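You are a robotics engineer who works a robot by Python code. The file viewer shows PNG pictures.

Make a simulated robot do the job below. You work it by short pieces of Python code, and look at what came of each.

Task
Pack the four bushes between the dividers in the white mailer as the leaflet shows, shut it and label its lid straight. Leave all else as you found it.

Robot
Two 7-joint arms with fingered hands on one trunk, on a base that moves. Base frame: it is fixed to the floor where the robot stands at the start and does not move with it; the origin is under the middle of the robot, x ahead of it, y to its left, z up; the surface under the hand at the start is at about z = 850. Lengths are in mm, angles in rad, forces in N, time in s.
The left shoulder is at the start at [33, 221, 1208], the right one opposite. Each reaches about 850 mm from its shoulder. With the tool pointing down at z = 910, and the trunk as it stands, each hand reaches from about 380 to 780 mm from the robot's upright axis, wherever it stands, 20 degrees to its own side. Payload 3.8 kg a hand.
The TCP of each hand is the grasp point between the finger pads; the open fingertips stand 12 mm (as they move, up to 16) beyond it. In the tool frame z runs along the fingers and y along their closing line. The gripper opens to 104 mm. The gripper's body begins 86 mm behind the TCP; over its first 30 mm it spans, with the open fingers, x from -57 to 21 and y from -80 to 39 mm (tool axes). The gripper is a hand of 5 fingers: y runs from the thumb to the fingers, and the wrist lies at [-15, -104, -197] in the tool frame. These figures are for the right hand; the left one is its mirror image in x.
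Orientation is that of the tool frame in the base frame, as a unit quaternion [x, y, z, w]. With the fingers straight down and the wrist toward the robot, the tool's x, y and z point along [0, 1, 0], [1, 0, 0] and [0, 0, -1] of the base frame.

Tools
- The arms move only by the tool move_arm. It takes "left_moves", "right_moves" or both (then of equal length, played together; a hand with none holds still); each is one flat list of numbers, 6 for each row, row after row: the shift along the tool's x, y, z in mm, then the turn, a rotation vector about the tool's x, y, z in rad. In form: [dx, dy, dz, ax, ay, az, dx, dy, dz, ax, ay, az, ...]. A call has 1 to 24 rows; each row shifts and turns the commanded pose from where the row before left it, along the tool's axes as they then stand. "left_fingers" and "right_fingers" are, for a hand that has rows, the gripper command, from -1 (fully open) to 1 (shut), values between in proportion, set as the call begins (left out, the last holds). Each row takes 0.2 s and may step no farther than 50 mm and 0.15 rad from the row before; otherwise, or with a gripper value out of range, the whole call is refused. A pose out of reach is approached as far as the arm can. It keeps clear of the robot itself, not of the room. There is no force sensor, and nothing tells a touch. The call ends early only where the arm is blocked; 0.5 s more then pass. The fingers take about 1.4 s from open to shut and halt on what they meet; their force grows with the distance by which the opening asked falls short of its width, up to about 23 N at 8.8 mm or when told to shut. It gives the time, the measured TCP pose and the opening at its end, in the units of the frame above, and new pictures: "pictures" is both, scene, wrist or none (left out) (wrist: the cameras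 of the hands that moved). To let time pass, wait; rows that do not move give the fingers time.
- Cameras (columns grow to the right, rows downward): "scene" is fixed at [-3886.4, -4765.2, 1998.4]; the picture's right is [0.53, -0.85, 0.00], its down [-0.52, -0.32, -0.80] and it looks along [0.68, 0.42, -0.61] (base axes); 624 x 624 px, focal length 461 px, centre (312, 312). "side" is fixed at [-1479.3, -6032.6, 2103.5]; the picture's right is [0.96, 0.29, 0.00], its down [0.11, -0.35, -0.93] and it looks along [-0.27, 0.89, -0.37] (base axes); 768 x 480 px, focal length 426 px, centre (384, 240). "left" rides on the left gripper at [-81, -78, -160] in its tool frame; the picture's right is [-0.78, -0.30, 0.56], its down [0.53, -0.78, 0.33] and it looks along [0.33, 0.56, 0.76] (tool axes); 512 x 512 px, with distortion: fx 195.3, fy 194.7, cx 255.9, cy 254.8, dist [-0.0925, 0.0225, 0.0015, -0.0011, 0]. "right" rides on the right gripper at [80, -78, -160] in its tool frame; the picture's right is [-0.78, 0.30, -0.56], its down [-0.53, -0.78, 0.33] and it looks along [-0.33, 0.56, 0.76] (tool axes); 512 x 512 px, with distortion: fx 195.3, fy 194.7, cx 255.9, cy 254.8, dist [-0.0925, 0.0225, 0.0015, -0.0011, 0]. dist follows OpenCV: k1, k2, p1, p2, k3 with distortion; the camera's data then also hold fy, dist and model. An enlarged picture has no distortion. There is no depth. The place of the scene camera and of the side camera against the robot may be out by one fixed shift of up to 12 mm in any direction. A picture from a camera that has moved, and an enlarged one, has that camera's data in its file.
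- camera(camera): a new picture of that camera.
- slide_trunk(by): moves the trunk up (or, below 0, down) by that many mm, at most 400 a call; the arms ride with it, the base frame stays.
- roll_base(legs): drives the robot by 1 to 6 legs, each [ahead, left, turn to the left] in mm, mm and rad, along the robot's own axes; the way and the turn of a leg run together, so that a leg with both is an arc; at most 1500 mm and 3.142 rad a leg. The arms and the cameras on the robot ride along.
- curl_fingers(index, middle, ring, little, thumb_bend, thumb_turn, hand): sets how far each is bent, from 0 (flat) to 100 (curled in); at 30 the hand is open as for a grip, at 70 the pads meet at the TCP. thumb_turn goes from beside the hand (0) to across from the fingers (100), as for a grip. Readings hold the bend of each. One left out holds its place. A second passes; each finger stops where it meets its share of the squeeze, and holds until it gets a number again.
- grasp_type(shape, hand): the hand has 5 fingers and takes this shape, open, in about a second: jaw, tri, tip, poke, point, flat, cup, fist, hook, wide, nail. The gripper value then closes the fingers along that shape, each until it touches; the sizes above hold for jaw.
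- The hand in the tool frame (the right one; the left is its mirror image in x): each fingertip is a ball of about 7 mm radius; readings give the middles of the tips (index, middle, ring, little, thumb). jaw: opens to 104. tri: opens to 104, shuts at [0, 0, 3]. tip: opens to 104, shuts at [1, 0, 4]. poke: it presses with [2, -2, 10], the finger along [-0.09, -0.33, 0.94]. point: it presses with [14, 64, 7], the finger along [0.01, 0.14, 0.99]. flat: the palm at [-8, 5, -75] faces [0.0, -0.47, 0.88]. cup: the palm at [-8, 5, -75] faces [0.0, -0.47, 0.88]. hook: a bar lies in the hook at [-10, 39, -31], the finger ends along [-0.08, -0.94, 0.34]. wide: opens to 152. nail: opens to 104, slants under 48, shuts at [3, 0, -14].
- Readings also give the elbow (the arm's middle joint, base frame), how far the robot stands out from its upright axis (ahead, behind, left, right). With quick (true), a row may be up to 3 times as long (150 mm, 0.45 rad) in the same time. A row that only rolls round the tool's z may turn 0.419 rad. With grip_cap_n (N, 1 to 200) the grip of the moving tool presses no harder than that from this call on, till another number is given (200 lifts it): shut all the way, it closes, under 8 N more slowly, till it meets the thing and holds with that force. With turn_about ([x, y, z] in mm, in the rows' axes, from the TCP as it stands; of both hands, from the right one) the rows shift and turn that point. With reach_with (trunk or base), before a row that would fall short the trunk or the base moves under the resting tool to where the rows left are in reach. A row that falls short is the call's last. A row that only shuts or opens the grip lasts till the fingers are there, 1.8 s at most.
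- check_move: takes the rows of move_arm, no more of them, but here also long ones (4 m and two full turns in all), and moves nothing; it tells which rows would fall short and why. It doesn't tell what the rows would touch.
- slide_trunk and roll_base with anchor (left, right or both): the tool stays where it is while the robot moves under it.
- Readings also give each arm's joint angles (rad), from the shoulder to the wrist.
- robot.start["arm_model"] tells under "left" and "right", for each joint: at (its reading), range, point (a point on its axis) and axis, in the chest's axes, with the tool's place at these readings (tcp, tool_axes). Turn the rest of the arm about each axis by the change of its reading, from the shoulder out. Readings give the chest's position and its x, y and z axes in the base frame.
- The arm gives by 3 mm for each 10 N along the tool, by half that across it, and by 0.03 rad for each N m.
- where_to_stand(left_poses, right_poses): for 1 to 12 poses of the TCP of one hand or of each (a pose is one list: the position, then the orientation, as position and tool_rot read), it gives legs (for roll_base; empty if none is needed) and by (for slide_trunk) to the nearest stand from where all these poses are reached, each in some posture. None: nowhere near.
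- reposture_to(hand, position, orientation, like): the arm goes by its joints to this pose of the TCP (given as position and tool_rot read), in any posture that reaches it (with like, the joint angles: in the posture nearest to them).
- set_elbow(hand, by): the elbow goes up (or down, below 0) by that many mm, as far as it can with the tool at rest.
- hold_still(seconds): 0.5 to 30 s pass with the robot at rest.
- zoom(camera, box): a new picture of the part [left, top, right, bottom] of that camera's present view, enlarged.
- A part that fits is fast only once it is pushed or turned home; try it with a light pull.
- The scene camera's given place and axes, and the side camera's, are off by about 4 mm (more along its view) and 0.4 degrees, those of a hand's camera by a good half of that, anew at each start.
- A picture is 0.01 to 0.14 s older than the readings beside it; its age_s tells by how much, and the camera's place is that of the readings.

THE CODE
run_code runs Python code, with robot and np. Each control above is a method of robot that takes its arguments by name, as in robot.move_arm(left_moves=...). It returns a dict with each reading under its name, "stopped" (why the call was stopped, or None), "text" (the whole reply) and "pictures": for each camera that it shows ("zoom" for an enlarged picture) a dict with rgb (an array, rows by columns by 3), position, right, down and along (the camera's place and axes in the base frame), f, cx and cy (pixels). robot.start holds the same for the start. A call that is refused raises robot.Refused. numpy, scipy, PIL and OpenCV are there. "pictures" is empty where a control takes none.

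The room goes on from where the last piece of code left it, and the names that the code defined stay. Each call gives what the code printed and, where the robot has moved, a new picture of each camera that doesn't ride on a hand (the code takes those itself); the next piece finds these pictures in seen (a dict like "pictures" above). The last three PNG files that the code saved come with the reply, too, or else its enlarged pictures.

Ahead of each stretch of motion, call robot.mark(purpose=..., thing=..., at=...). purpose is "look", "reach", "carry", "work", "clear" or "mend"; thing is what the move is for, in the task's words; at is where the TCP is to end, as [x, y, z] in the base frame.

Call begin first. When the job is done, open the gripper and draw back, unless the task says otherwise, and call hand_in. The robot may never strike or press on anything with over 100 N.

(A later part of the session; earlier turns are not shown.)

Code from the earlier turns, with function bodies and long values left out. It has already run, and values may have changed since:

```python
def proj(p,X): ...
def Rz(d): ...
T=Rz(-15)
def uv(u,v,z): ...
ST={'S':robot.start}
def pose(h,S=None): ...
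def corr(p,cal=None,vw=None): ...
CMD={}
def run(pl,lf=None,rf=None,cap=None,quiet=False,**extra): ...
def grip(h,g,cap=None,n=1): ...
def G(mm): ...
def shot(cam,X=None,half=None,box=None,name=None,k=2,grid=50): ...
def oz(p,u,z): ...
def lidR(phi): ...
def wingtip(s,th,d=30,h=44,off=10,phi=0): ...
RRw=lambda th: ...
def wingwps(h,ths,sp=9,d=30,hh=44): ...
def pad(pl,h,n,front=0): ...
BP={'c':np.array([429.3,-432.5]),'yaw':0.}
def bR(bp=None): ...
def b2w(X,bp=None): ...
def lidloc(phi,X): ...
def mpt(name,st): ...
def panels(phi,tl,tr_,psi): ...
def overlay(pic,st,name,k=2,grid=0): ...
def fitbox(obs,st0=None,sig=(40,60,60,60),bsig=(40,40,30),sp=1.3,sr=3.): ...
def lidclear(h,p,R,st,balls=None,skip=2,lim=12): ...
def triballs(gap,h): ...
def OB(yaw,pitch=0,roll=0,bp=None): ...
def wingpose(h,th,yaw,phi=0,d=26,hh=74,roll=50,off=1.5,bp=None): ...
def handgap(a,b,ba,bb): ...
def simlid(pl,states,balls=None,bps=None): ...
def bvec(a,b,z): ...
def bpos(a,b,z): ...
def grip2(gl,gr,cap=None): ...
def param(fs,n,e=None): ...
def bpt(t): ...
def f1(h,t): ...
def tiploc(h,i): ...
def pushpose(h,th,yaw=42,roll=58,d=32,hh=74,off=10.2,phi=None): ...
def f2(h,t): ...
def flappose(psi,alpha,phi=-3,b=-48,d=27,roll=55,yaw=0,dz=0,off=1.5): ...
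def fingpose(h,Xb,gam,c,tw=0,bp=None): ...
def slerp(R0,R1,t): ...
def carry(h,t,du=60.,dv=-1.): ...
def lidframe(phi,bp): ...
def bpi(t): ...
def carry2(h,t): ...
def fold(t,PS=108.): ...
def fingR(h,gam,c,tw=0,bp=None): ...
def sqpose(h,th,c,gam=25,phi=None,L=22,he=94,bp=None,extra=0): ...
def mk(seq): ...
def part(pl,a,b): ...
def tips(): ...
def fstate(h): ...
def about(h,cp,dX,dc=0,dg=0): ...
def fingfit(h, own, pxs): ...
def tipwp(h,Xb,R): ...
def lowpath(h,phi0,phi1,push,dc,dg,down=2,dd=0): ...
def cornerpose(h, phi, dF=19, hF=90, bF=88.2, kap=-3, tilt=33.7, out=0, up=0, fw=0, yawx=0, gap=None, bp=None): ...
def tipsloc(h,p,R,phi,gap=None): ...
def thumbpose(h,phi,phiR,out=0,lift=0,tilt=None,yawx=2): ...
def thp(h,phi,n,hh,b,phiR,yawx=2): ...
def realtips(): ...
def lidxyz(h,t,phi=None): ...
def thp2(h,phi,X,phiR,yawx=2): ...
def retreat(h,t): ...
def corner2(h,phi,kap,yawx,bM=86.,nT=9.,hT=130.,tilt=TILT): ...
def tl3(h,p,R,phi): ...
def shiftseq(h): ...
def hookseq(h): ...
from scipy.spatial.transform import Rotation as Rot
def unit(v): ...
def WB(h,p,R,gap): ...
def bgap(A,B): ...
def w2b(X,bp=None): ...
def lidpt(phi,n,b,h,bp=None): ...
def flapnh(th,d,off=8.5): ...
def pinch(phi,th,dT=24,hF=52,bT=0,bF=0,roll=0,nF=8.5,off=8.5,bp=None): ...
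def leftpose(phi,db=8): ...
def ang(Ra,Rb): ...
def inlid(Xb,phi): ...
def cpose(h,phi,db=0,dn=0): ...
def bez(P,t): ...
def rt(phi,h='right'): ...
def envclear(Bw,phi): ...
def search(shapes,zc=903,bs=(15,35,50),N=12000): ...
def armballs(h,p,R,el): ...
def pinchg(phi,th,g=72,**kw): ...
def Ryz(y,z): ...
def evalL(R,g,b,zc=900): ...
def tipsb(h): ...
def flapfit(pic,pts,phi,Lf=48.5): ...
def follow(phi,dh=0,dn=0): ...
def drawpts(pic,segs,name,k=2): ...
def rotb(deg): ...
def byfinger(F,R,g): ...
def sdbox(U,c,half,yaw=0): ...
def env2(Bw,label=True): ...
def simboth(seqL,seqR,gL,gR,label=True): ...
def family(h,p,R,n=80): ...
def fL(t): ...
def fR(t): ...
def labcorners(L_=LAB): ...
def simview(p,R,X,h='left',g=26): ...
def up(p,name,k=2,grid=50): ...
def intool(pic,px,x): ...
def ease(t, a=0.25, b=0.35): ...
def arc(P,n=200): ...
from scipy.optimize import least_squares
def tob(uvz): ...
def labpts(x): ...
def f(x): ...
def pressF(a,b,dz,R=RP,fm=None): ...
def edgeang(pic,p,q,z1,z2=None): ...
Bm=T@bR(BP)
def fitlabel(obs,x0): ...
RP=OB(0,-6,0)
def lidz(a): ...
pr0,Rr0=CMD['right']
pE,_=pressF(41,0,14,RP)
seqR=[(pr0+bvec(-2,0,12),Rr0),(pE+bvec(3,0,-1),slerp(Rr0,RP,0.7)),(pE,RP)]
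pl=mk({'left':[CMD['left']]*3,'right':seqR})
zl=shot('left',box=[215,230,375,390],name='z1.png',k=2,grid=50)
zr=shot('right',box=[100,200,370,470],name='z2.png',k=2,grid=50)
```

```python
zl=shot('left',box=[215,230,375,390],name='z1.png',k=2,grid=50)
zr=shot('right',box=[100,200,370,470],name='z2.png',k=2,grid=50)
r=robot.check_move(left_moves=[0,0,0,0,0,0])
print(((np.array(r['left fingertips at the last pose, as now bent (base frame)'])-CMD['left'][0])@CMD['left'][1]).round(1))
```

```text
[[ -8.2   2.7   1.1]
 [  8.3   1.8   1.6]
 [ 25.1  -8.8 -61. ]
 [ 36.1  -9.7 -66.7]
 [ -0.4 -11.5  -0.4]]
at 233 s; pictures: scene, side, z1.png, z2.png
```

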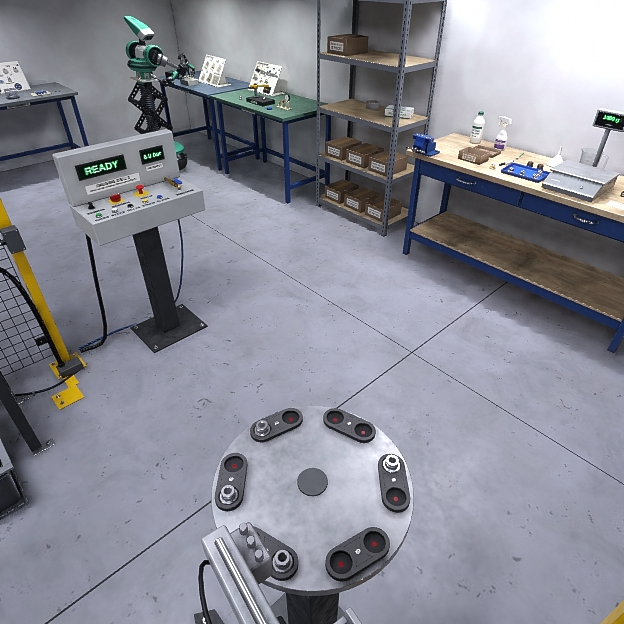

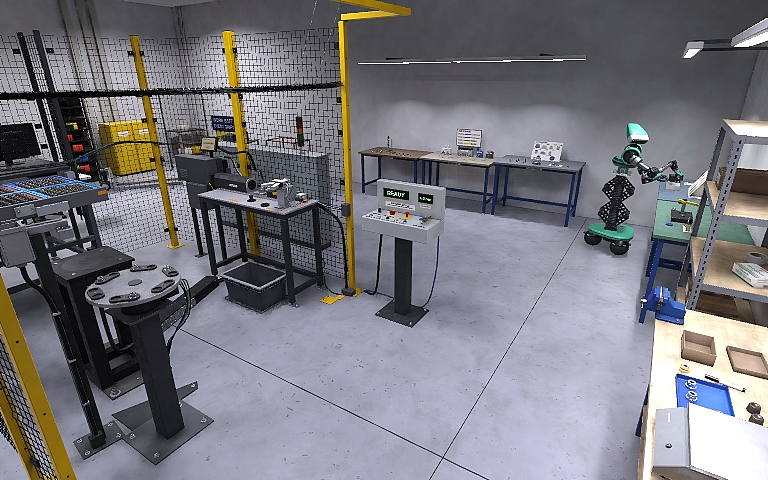

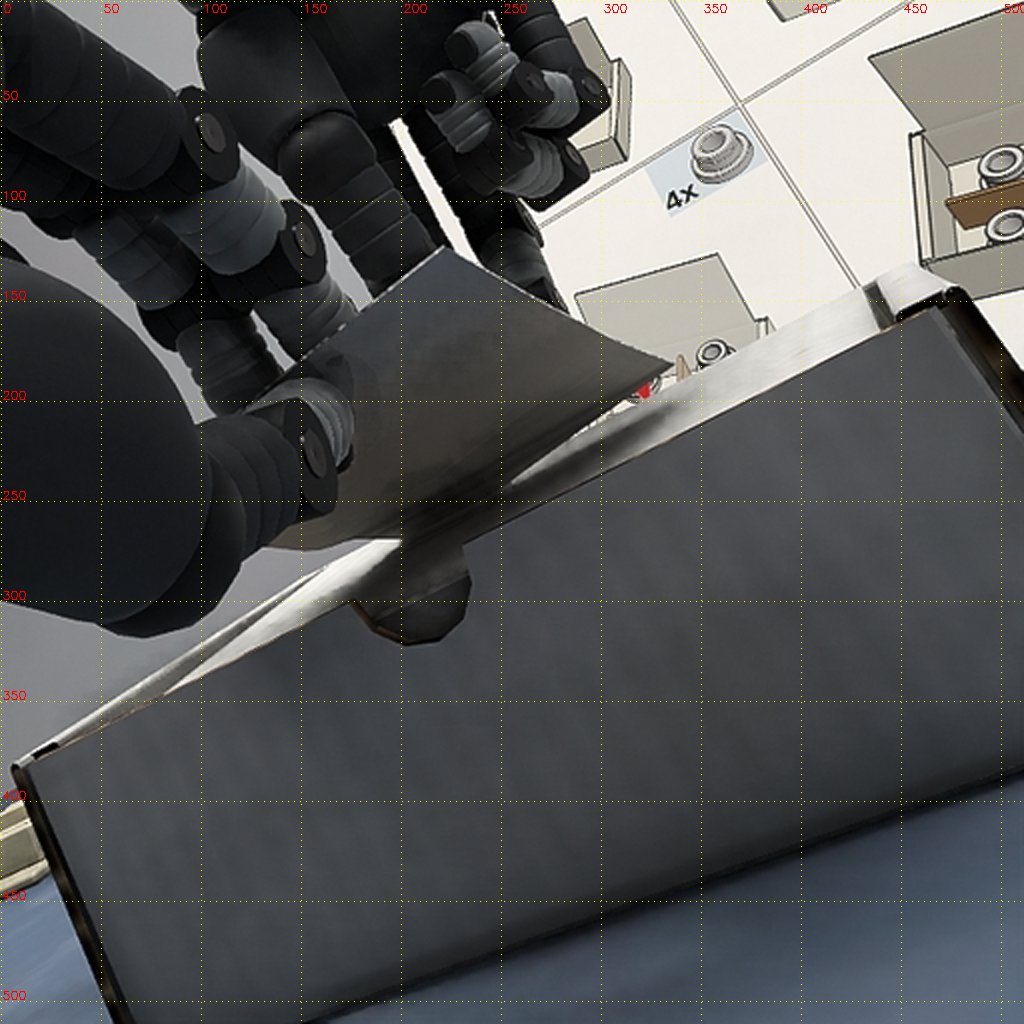

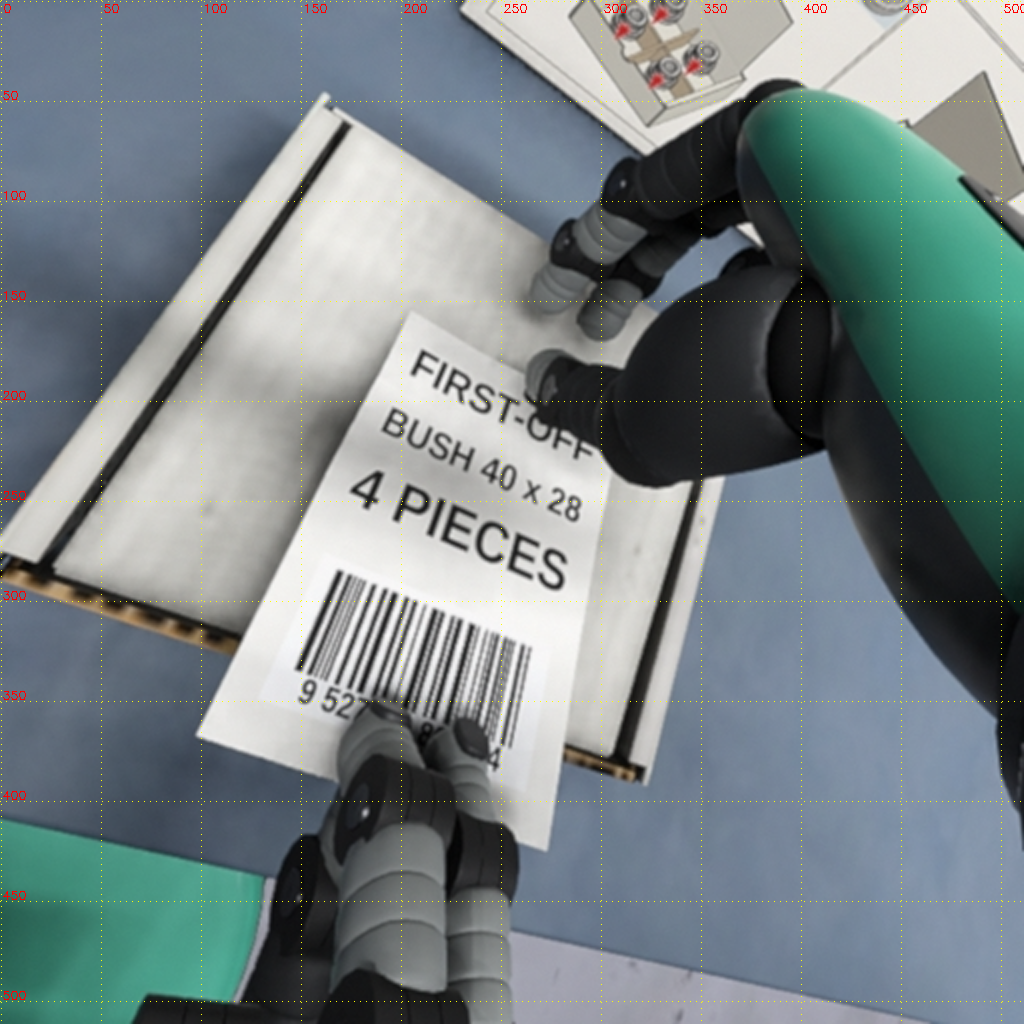

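```python
xl=fitlabel([(zl,(221.5,122.5),(0,-1),1),(zl,(336.5,182),(3,-1),1),(zl,(201,269.5),(3,1),0.5),(zr,(273.5,425),(0,-1),1.5),(zr,(97.5,367.5),(0,1),1.5),(zr,(205.5,156),(3,1),1.5)],[-75,4,938,-2,-5,26,19,10])
print('front wall',edgeang(zr,(3,291),(317,391),905),'lid left',edgeang(zr,(176,63.5),(27,283),907.5,903))
p0,R0=CMD['left']
dyaw=-xl[3]*0.9; droll=-xl[4]*0.5
Q=Bm@Rz(dyaw)@Rot.from_rotvec([np.radians(droll),0,0]).as_matrix()@Rot.from_rotvec([0,np.radians(6),0]).as_matrix()@Bm.T
R1=Q@R0; print((Bm.T@R1).round(2))
d=np.array([-41-xl[0],-xl[1],-3.0]); print(d,dyaw,droll)
seqL=[(p0+bvec(*(d*t+[0,0,dz])),slerp(R0,R1,t)) for t,dz in ((0.15,1.5),(0.5,2.5),(0.85,1),(1,0))]
pl=mk({'left':seqL})
robot.mark(purpose='mend',thing='label',at=[float(x) for x in seqL[-1][0].round()])
r=run(pl)
print(ST['S']['left_fingertips'],ST['S']['left_bend'],ST['S']['left_finger_gap'])
zl=shot('left',box=[215,230,375,390],name='z1.png',k=2,grid=50)
zr=shot('right',box=[100,200,370,470],name='z2.png',k=2,grid=50)
zs=shot('side',X=uv(400,-425,930),half=3,name='z3.png',k=1,grid=0)
```

```text
[-72.1   3.8 942.   -0.8  -5.   27.3  19.7  12.   -0.   -0.4  -1.9] 1.9
{(0, 1): [-71.6, 41.6, 938.7], (0, -1): [-72.7, -34.1, 945.3], (1, 1): [-42.0, 39.9, 923.5], (1, -1): [-43.1, -35.8, 930.1], (2, 1): [-10.6, 38.4, 912.3], (2, -1): [-11.7, -37.3, 918.9], (3, 1): [22.0, 37.4, 905.4], (3, -1): [20.9, -38.3, 912.0]}
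front wall (np.float64(0.25), array([-66. ,  83.9, 905. ]), array([-65.2, -85.9, 905. ])) lid left (np.float64(0.17), array([ 60.5,  78.3, 907.5]), array([-61.3,  77.9, 903. ]))
[[-0.04  0.42  0.91]
 [ 1.   -0.03  0.06]
 [ 0.05  0.91 -0.42]]
[31.11851128 -3.76963087 -3.        ] 0.7449097099619713 2.496182412633419
left rows 4 err uvz [-2.5  0.5 -1.4] rot err deg [-0.03 -0.44 -0.24]
t 234.1 stopped None base [-203.5, -369.1, -0.25] chest [-208.9, -370.7, 1210.0]
  left xyz [ 241.8 -505.3  935.4] uvz [ 364.3 -425.5  935.4] gap 2.3 elbow uv [ 79. -97. 970.] q [ 0.64  0.41 -1.5   1.85 -1.21 -1.48  1.62]
[[-7.9, 3.7, 3.2], [8.7, 1.4, 3.2], [25.0, -5.1, -63.9], [36.9, -6.1, -68.1], [0.6, -9.6, 2.0]] [71.0, 71.0, 100.0, 100.0, 67.0, 100.0] 2.3
at 234 s; pictures: scene, side, z1.png, z2.png, z3.png
```

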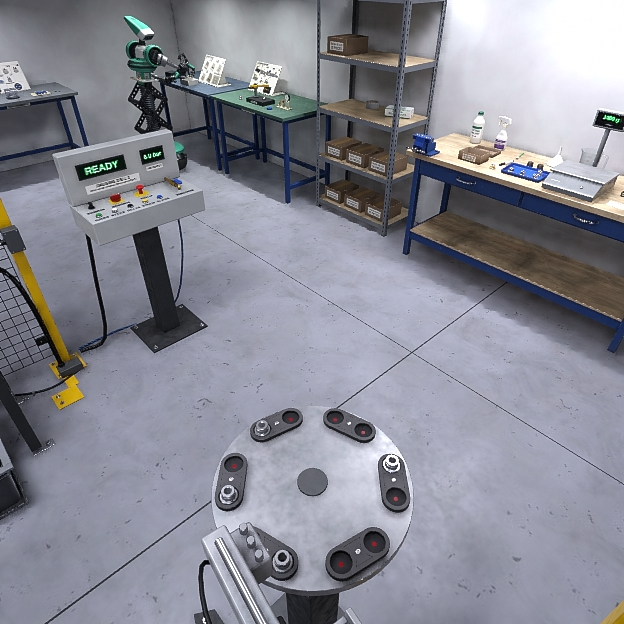

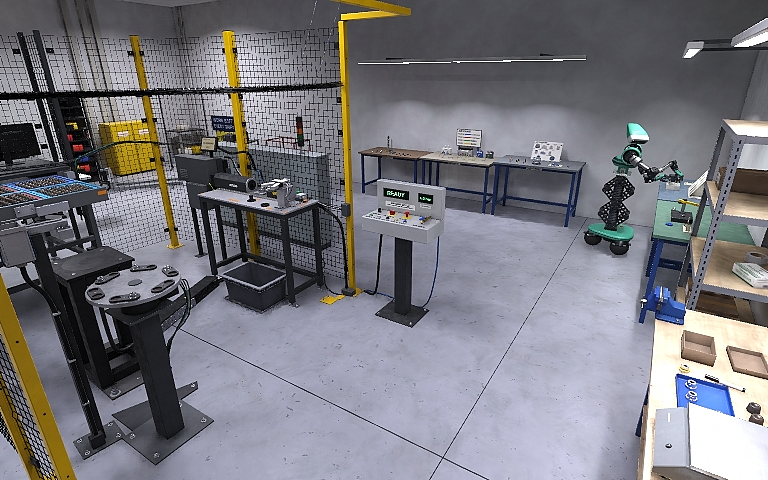

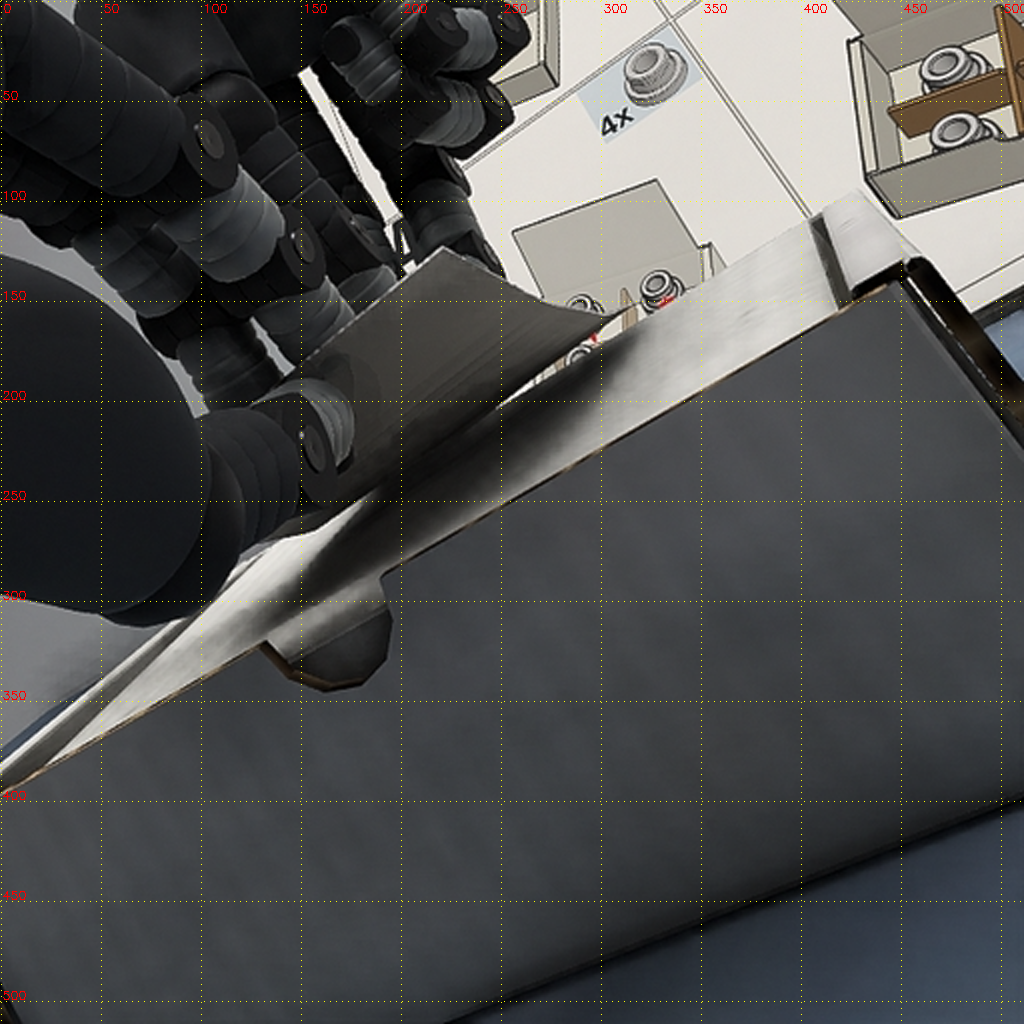

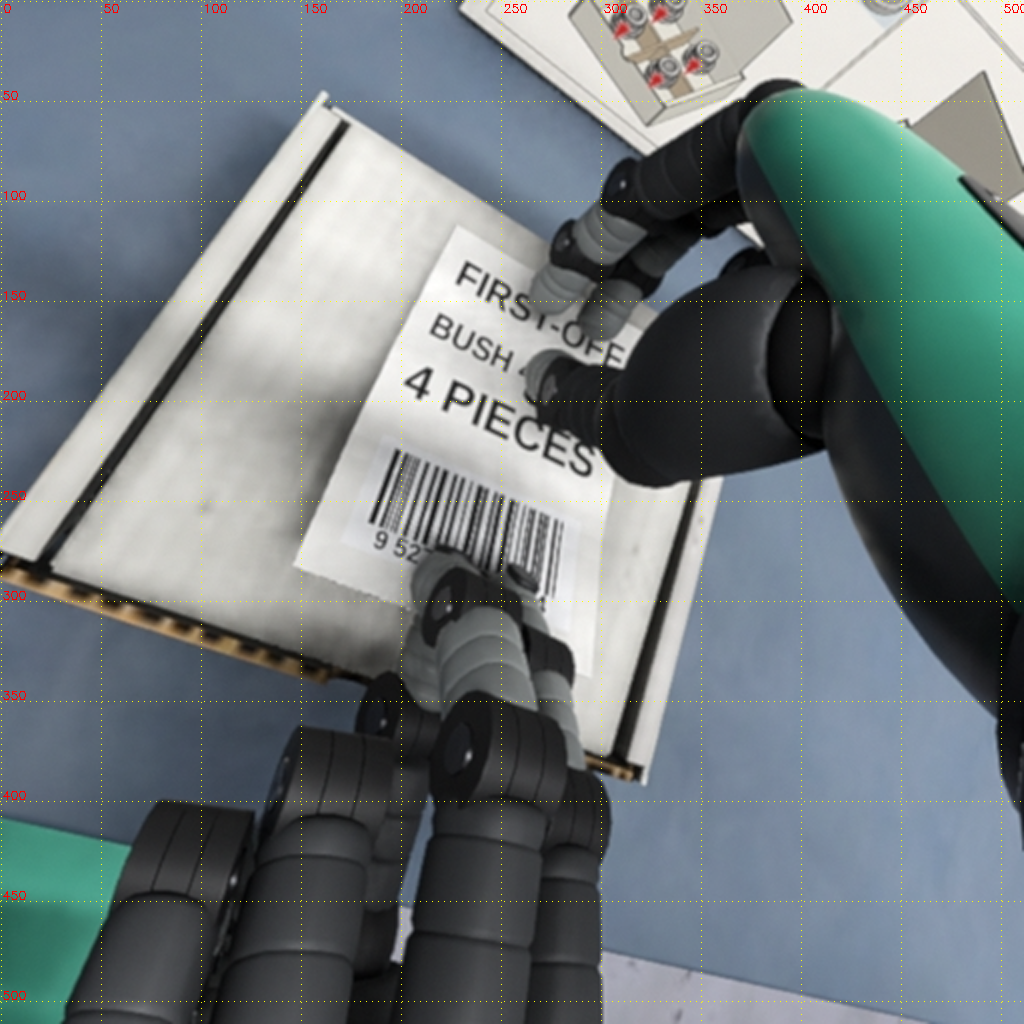

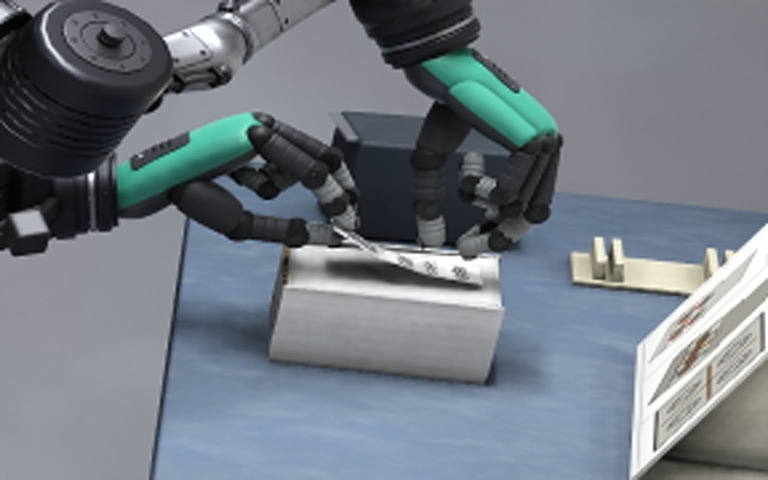

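```python
za=shot('right',box=[160,240,290,370],name='z1.png',k=2,grid=50)
xl=fitlabel([(zl,(221,123),(0,-1),1),(zl,(312,155),(3,-1),1),(zr,(295,338),(0,-1),1.5),(zr,(146,283),(0,1),1.5),(zr,(228.5,112.5),(3,1),1.5)],[-42,0,938,0,-4,32,17,3])
print('front wall',edgeang(zr,(3,291),(315,390),905),'lid left',edgeang(zr,(175,63),(26,282.5),907.5,903))
print('far left on lid',tob(oz(zr,(228.5,112.5),907.3)))
```

```text
[-42.5   0.9 937.3   0.5  -2.1  32.5  16.2  -0.1   0.7   0.3  -1.5] 3.6
{(0, 1): [-42.8, 38.8, 935.9], (0, -1): [-42.2, -37.1, 938.7], (1, 1): [-14.7, 38.4, 918.0], (1, -1): [-14.1, -37.5, 920.8], (2, 1): [17.3, 38.3, 908.7], (2, -1): [17.9, -37.6, 911.5], (3, 1): [50.6, 38.6, 908.8], (3, -1): [51.2, -37.4, 911.5]}
front wall (np.float64(0.34), array([-66.3,  83.4, 905. ]), array([-65.3, -84.9, 905. ])) lid left (np.float64(0.29), array([ 60.2,  78.6, 907.5]), array([-61.5,  78. , 903. ]))
far left on lid [ 51.6  36.8 907.3]
at 234 s; pictures: z1.png
```

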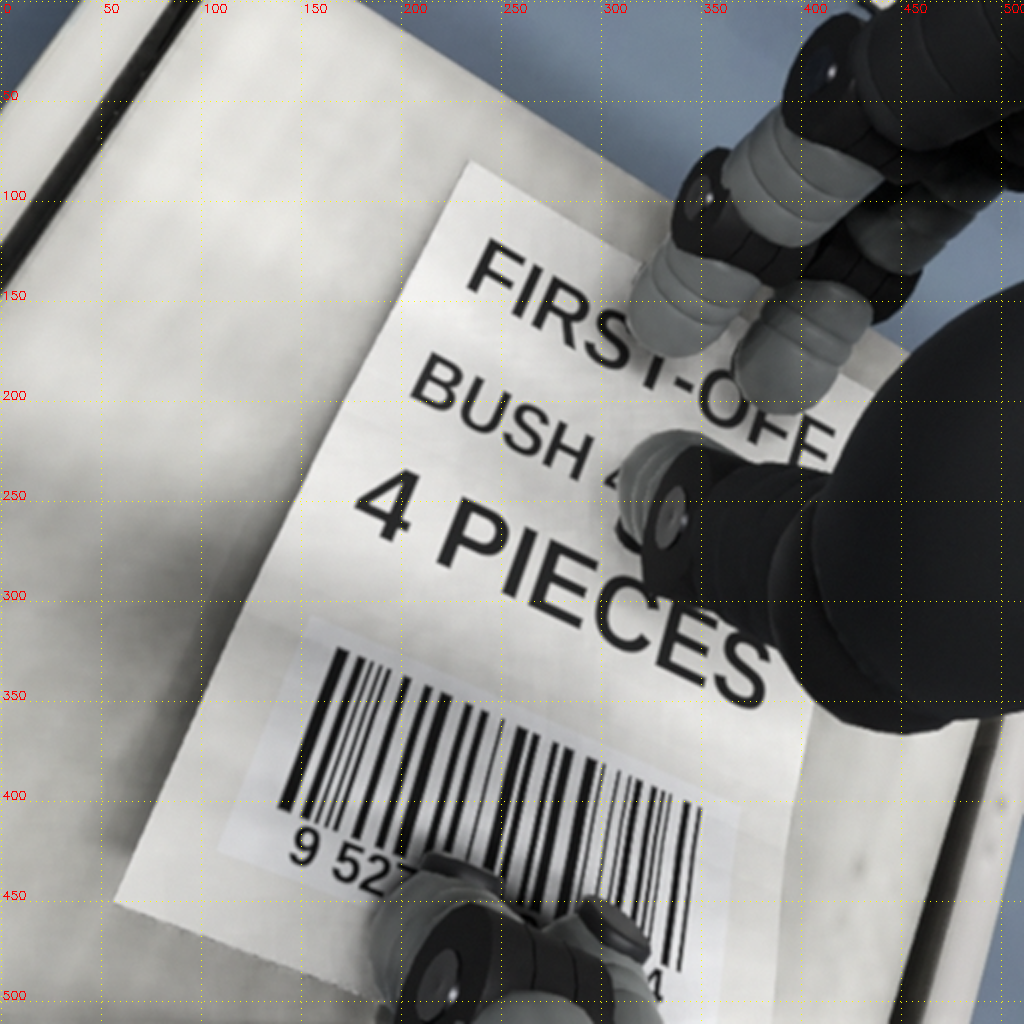

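```python
p0,R0=CMD['left']
R1=Bm@Rot.from_rotvec([np.radians(2.8),0,0]).as_matrix()@Bm.T@R0
p1=p0+bvec(0,-1.0,0)
RP=OB(0,-11,0); pr0,Rr0=CMD['right']
pE,_=pressF(36,0,-4.3,RP); print(w2b(pr0).round(1),w2b(pE).round(1))
seqL=[(p1,R1)]*2+[(p1+bvec(0.7,0,0),R1)]
seqR=[(pE+bvec(1,0,11),RP),(pE+bvec(0,0,4.5),RP),(pE,RP)]
pl=mk({'left':seqL,'right':seqR})
robot.mark(purpose='work',thing='label, pressing it on the lid',at=[float(x) for x in pE.round()])
r=run(pl)
print(tipsb('right')[[0,1,4]],ST['S']['right_fingertips'],ST['S']['left_finger_gap'])
zl=shot('left',box=[215,230,375,390],name='z1.png',k=2,grid=50)
zr=shot('right',box=[100,190,370,460],name='z2.png',k=2,grid=50)
za=shot('right',box=[170,235,300,365],name='z3.png',k=2,grid=50)
```

```text
[ 30.5   0.  932.8] [ 26.    0.  915.1]
left rows 3 err uvz [-2.3 -1.  -0.3] rot err deg [-0.16 -0.21 -0.37]
right rows 3 err uvz [1.1 0.1 4.6] rot err deg [ 0.04 -0.35 -0.05]
t 235.2 stopped None base [-203.5, -369.2, -0.25] chest [-209.8, -370.2, 1210.5]
  left xyz [ 242.  -508.   936.5] uvz [ 365.2 -428.1  936.5] gap 2.2 elbow uv [  81. -100.  973.] q [ 0.65  0.41 -1.51  1.85 -1.21 -1.47  1.58]
  right xyz [ 305.6 -521.7  919.7] uvz [ 430.2 -424.8  919.7] gap 7.9 elbow uv [ 180. -704. 1067.] q [ 1.08  0.35 -1.07  1.6   0.62 -1.58  1.  ]
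[[ 35.9   9.4 914.1]
 [ 38.2  -9.2 913.4]
 [ 14.5   0.4 919.3]] [[9.3, 9.7, 3.9], [-9.3, 12.1, 4.1], [-25.2, -6.9, -54.2], [-36.5, -7.8, -62.2], [0.3, -12.3, 2.7]] 2.2
at 235 s; pictures: scene, side, z1.png, z2.png, z3.png
```

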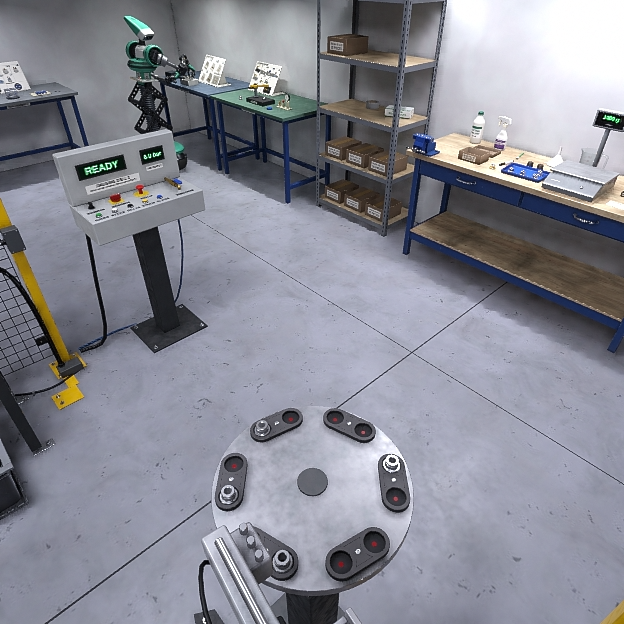

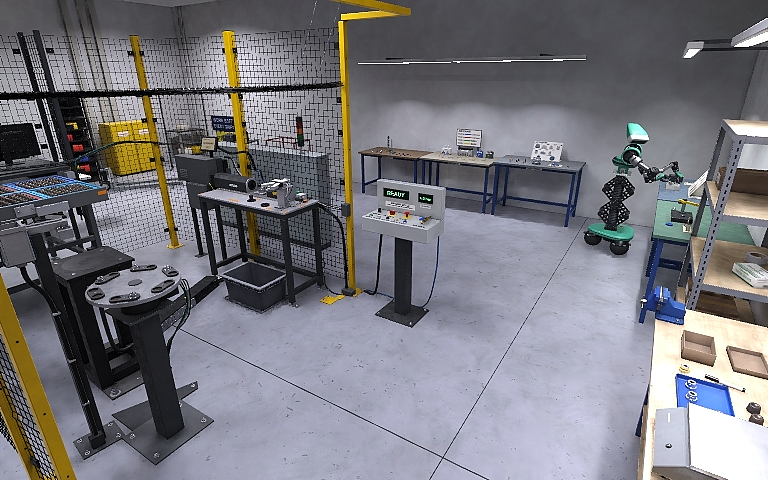

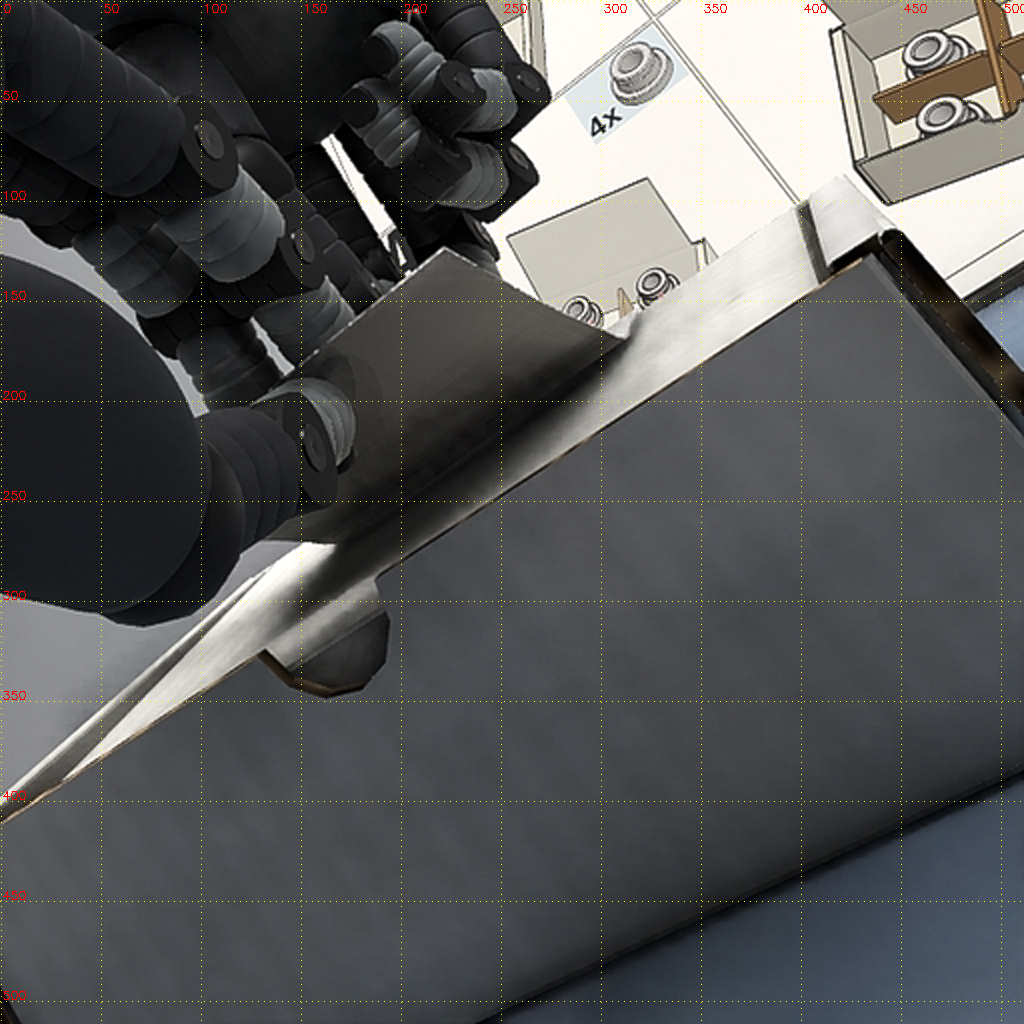

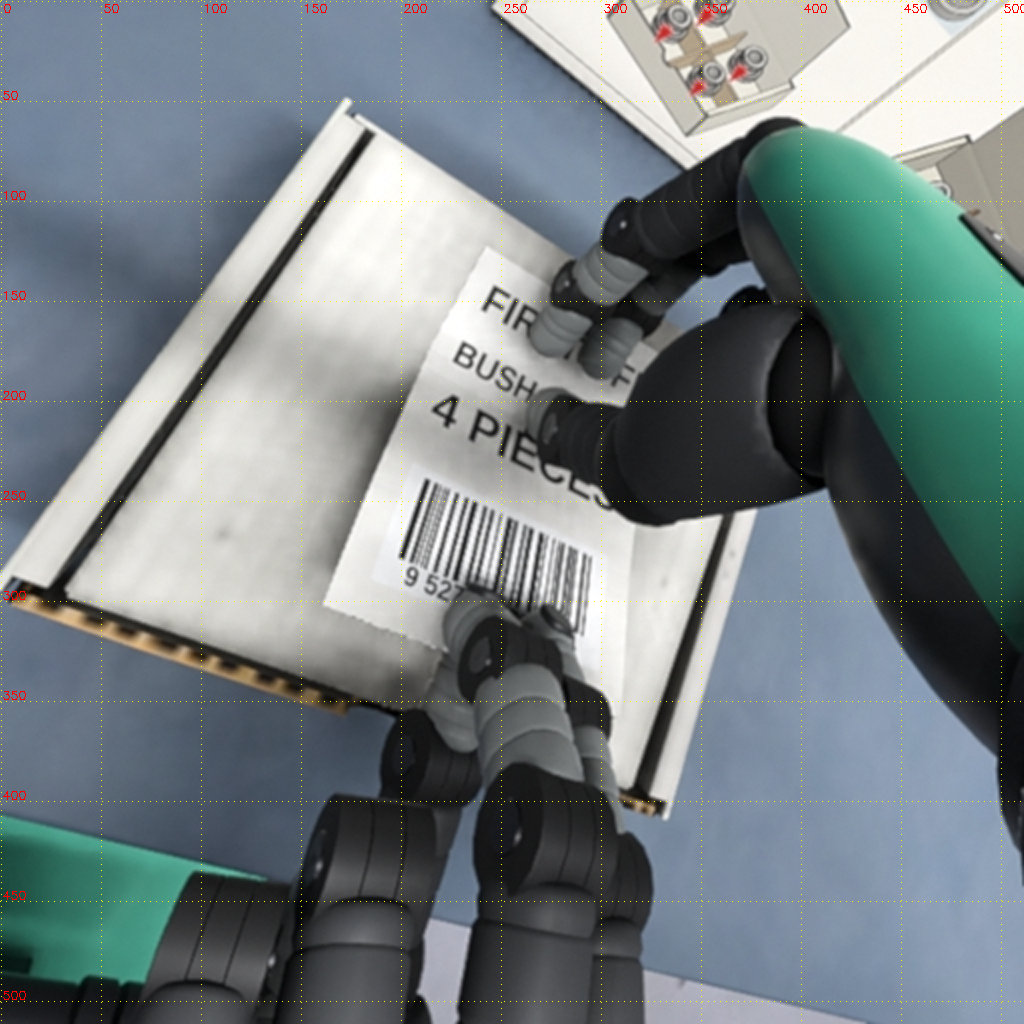

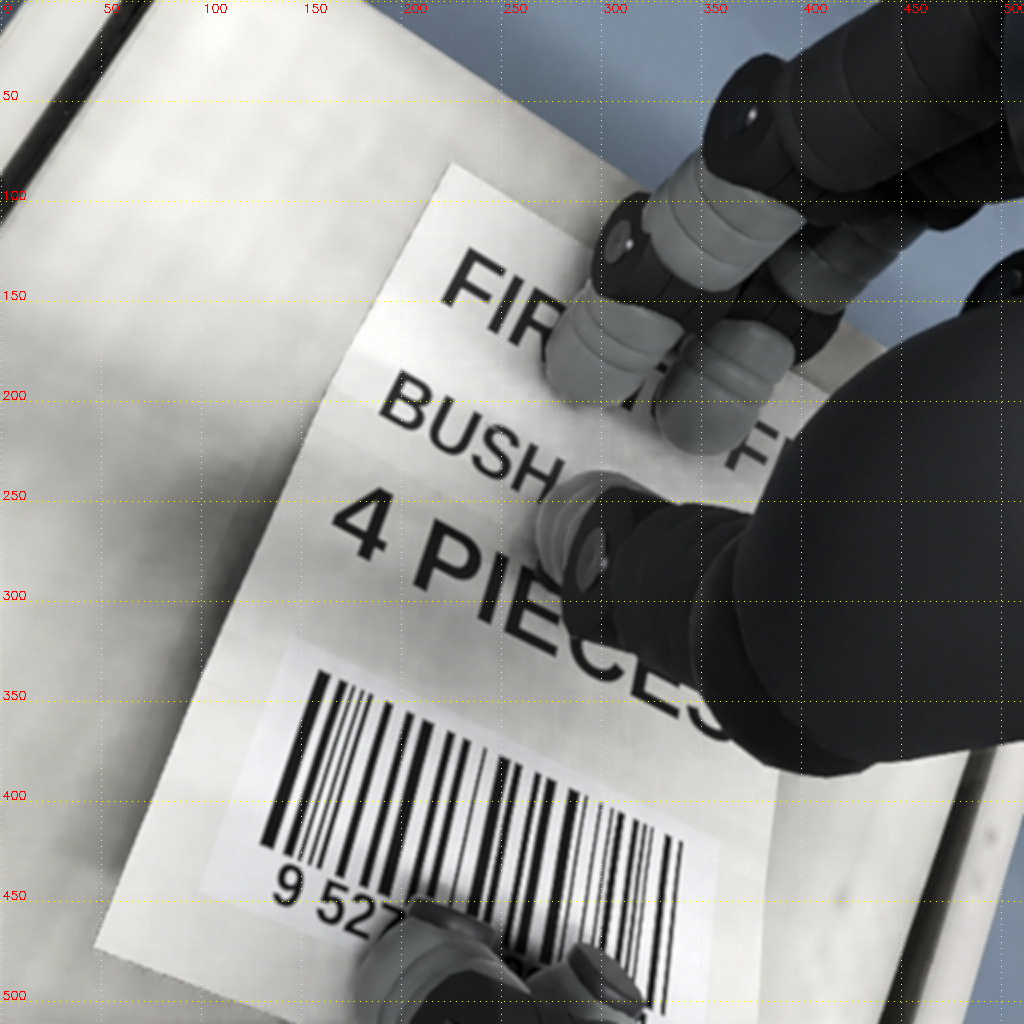

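```python
print('label far edge',edgeang(za,(225.5,81),(412,196.5),907.3))
print('lid rear edge',edgeang(za,(180,0),(442,174),907.8))
print('front wall',edgeang(zr,(4,303),(327,407.5),905),'lid left',edgeang(zr,(187.5,67),(31,297),907.5,903))
print('label left',edgeang(za,(225.5,81),(175,172),907.3,906),'near left',tob(oz(zr,(161.5,302),937)))
robot.mark(purpose='clear',thing='label',at=[float(x) for x in CMD['left'][0].round()])
grip('left',G(24),200)
print(ST['S']['t'],ST['S']['left_fingertips'],ST['S']['left_bend'])
zl=shot('left',box=[215,230,375,390],name='z1.png',k=2,grid=50)
zr=shot('right',box=[100,190,370,460],name='z2.png',k=2,grid=50)
zs=shot('side',X=uv(400,-425,930),half=3,name='z3.png',k=1,grid=0)
```

```text
label far edge (np.float64(0.88), array([ 51.2,  36.1, 907.3]), array([ 52.2, -29.9, 907.3]))
lid rear edge (np.float64(0.14), array([ 63.2,  57.3, 907.8]), array([ 63.4, -36.5, 907.8]))
front wall (np.float64(0.42), array([-66.3,  85.3, 905. ]), array([-65. , -86.3, 905. ])) lid left (np.float64(0.16), array([ 61.4,  78.5, 907.5]), array([-62. ,  78.2, 903. ]))
label left (np.float64(0.36), array([ 51.2,  36.1, 907.3]), array([ 23.9,  35.9, 906. ])) near left [-41.3  37.  937. ]
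left gap 30.5 bend [61.0, 61.0, 95.0, 96.0, 55.0, 100.0] tips [[-7.6, 18.9, 3.6], [8.9, 19.0, 3.7], [24.9, -7.2, -56.3], [36.9, -8.1, -62.1], [-1.1, -26.9, 2.8]] None uvz [ 365.3 -428.   936.7]
236.9 [[-7.6, 18.9, 3.6], [8.9, 19.0, 3.7], [24.9, -7.2, -56.3], [36.9, -8.1, -62.1], [-1.1, -26.9, 2.8]] [61.0, 61.0, 95.0, 96.0, 55.0, 100.0]
at 237 s; pictures: scene, side, z1.png, z2.png, z3.png
```

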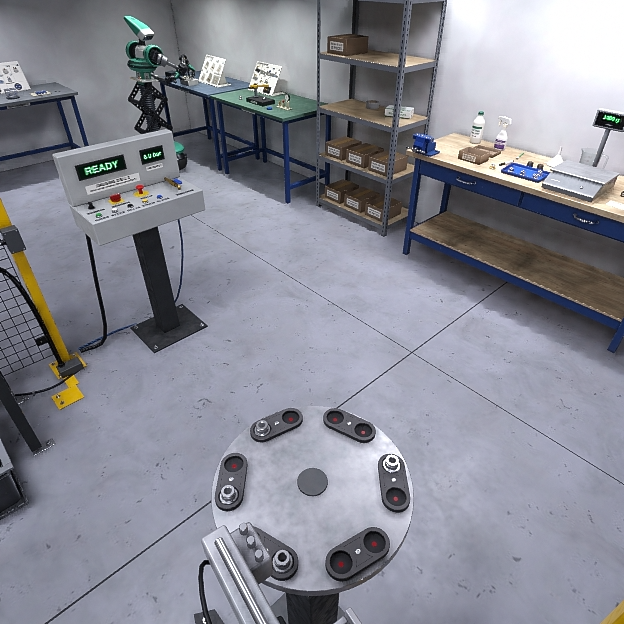

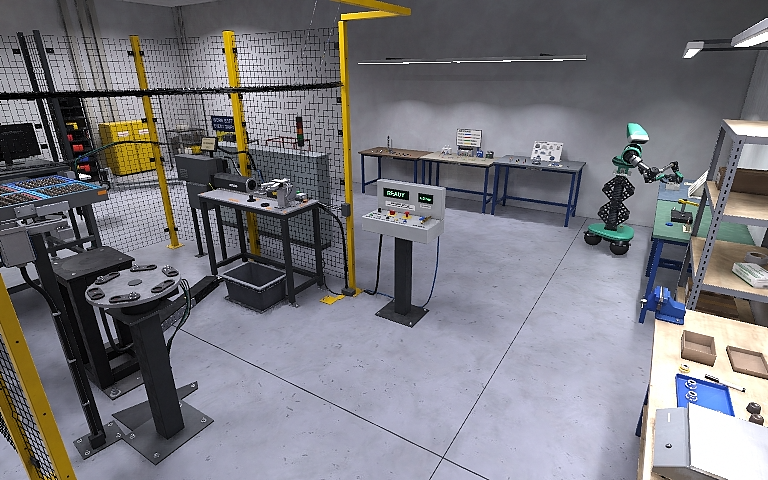

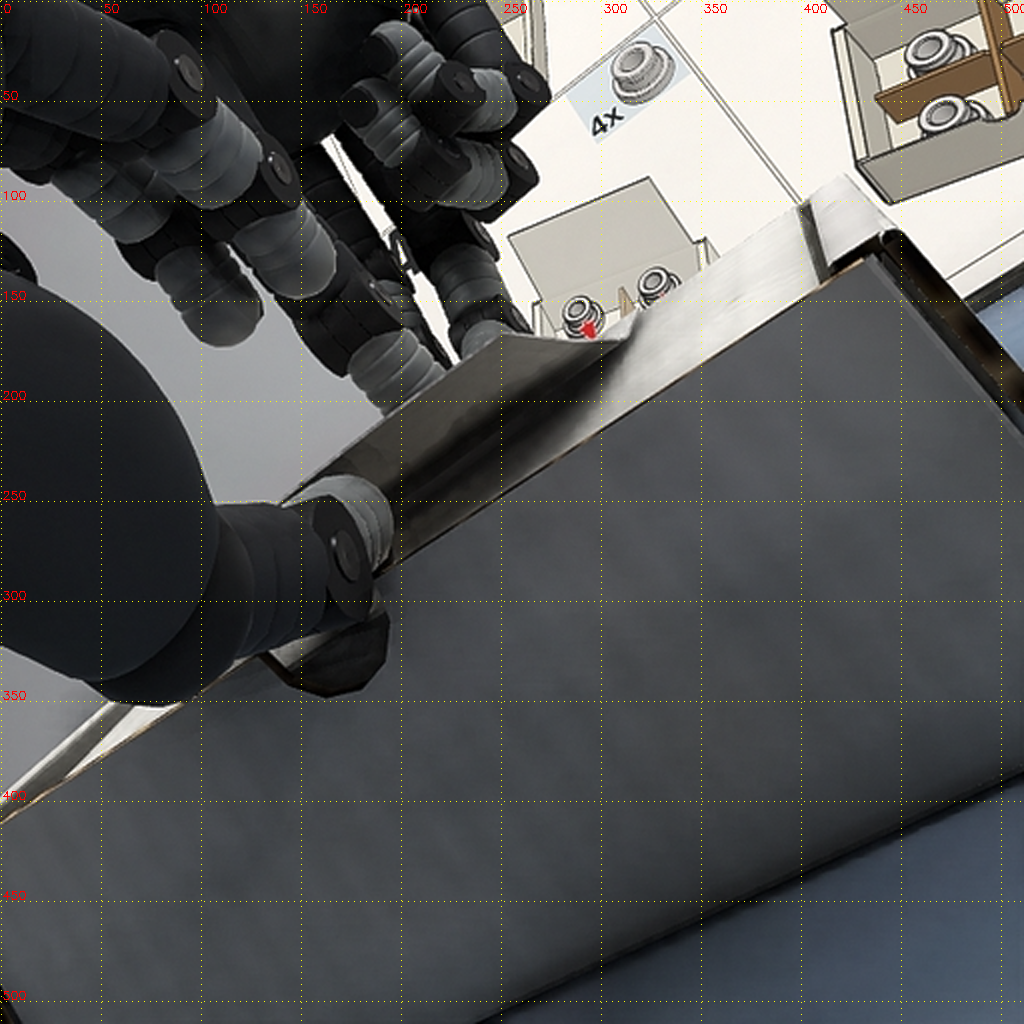

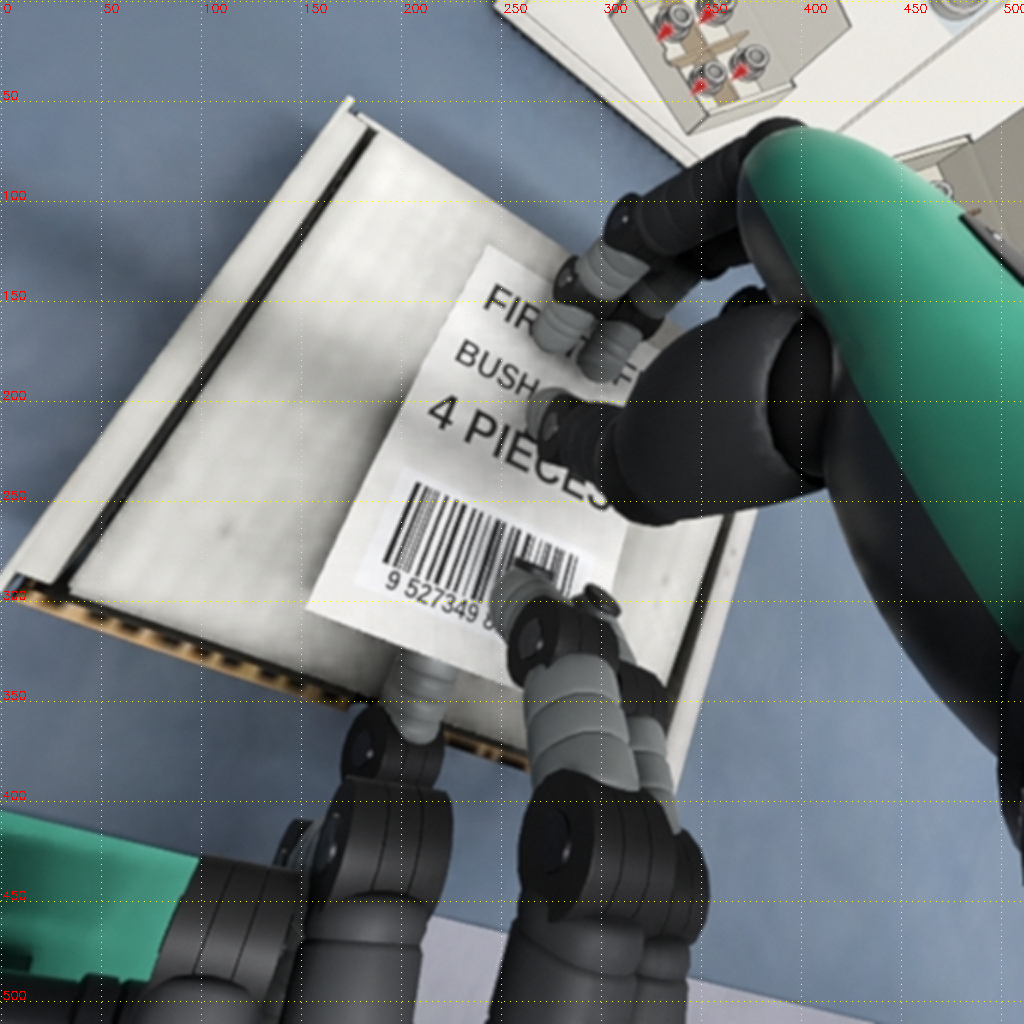

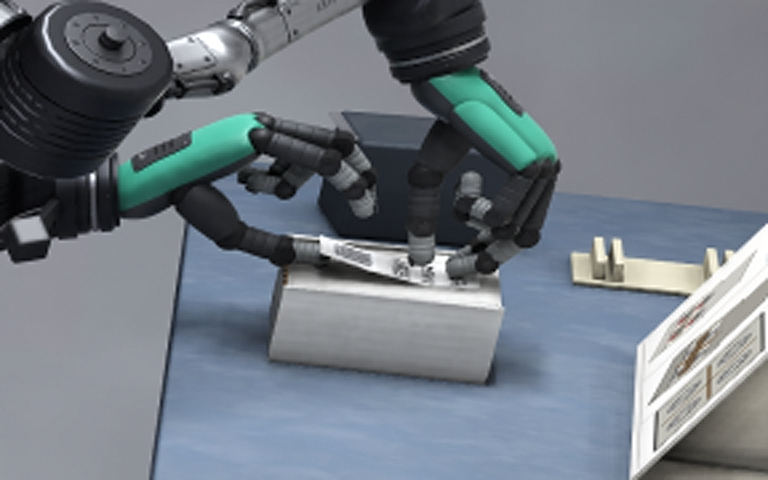

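```python
p0,R0=CMD['left']
seqL=[(p0+bvec(-1.5,0,5),R0),(p0+bvec(-9,0,7.5),R0),(p0+bvec(-20,0,9),R0)]
pl=mk({'left':seqL})
pEnd=bpos(-115,130,990)
robot.mark(purpose='clear',thing='label',at=[float(x) for x in pEnd.round()])
r=run(pl)
print(tipsb('left')[[0,1,4]],ST['S']['left_fingertips'])
zl=shot('left',box=[215,230,375,390],name='z1.png',k=2,grid=50)
zr=shot('right',box=[100,190,370,460],name='z2.png',k=2,grid=50)
zs=shot('side',X=uv(400,-425,930),half=3,name='z3.png',k=1,grid=0)
```

```text
left rows 3 err uvz [-2.5 -1.3  0.4] rot err deg [-0.17 -0.29 -0.19]
t 238.3 stopped None base [-203.5, -369.2, -0.25] chest [-210.1, -370.2, 1210.8]
  left xyz [ 222.5 -502.9  946.2] uvz [ 345.1 -428.2  946.2] gap 25.6 elbow uv [ 81. -97. 975.] q [ 0.65  0.42 -1.53  1.92 -1.22 -1.51  1.53]
[[-46.7 -12.3 961.2]
 [-47.2   4.1 962.8]
 [-63.7  -2.8 926.8]] [[-7.6, 18.9, 3.6], [8.9, 19.0, 3.7], [24.9, -7.2, -56.3], [36.9, -8.1, -62.1], [-0.7, -20.0, 2.8]]
at 238 s; pictures: scene, side, z1.png, z2.png, z3.png
```

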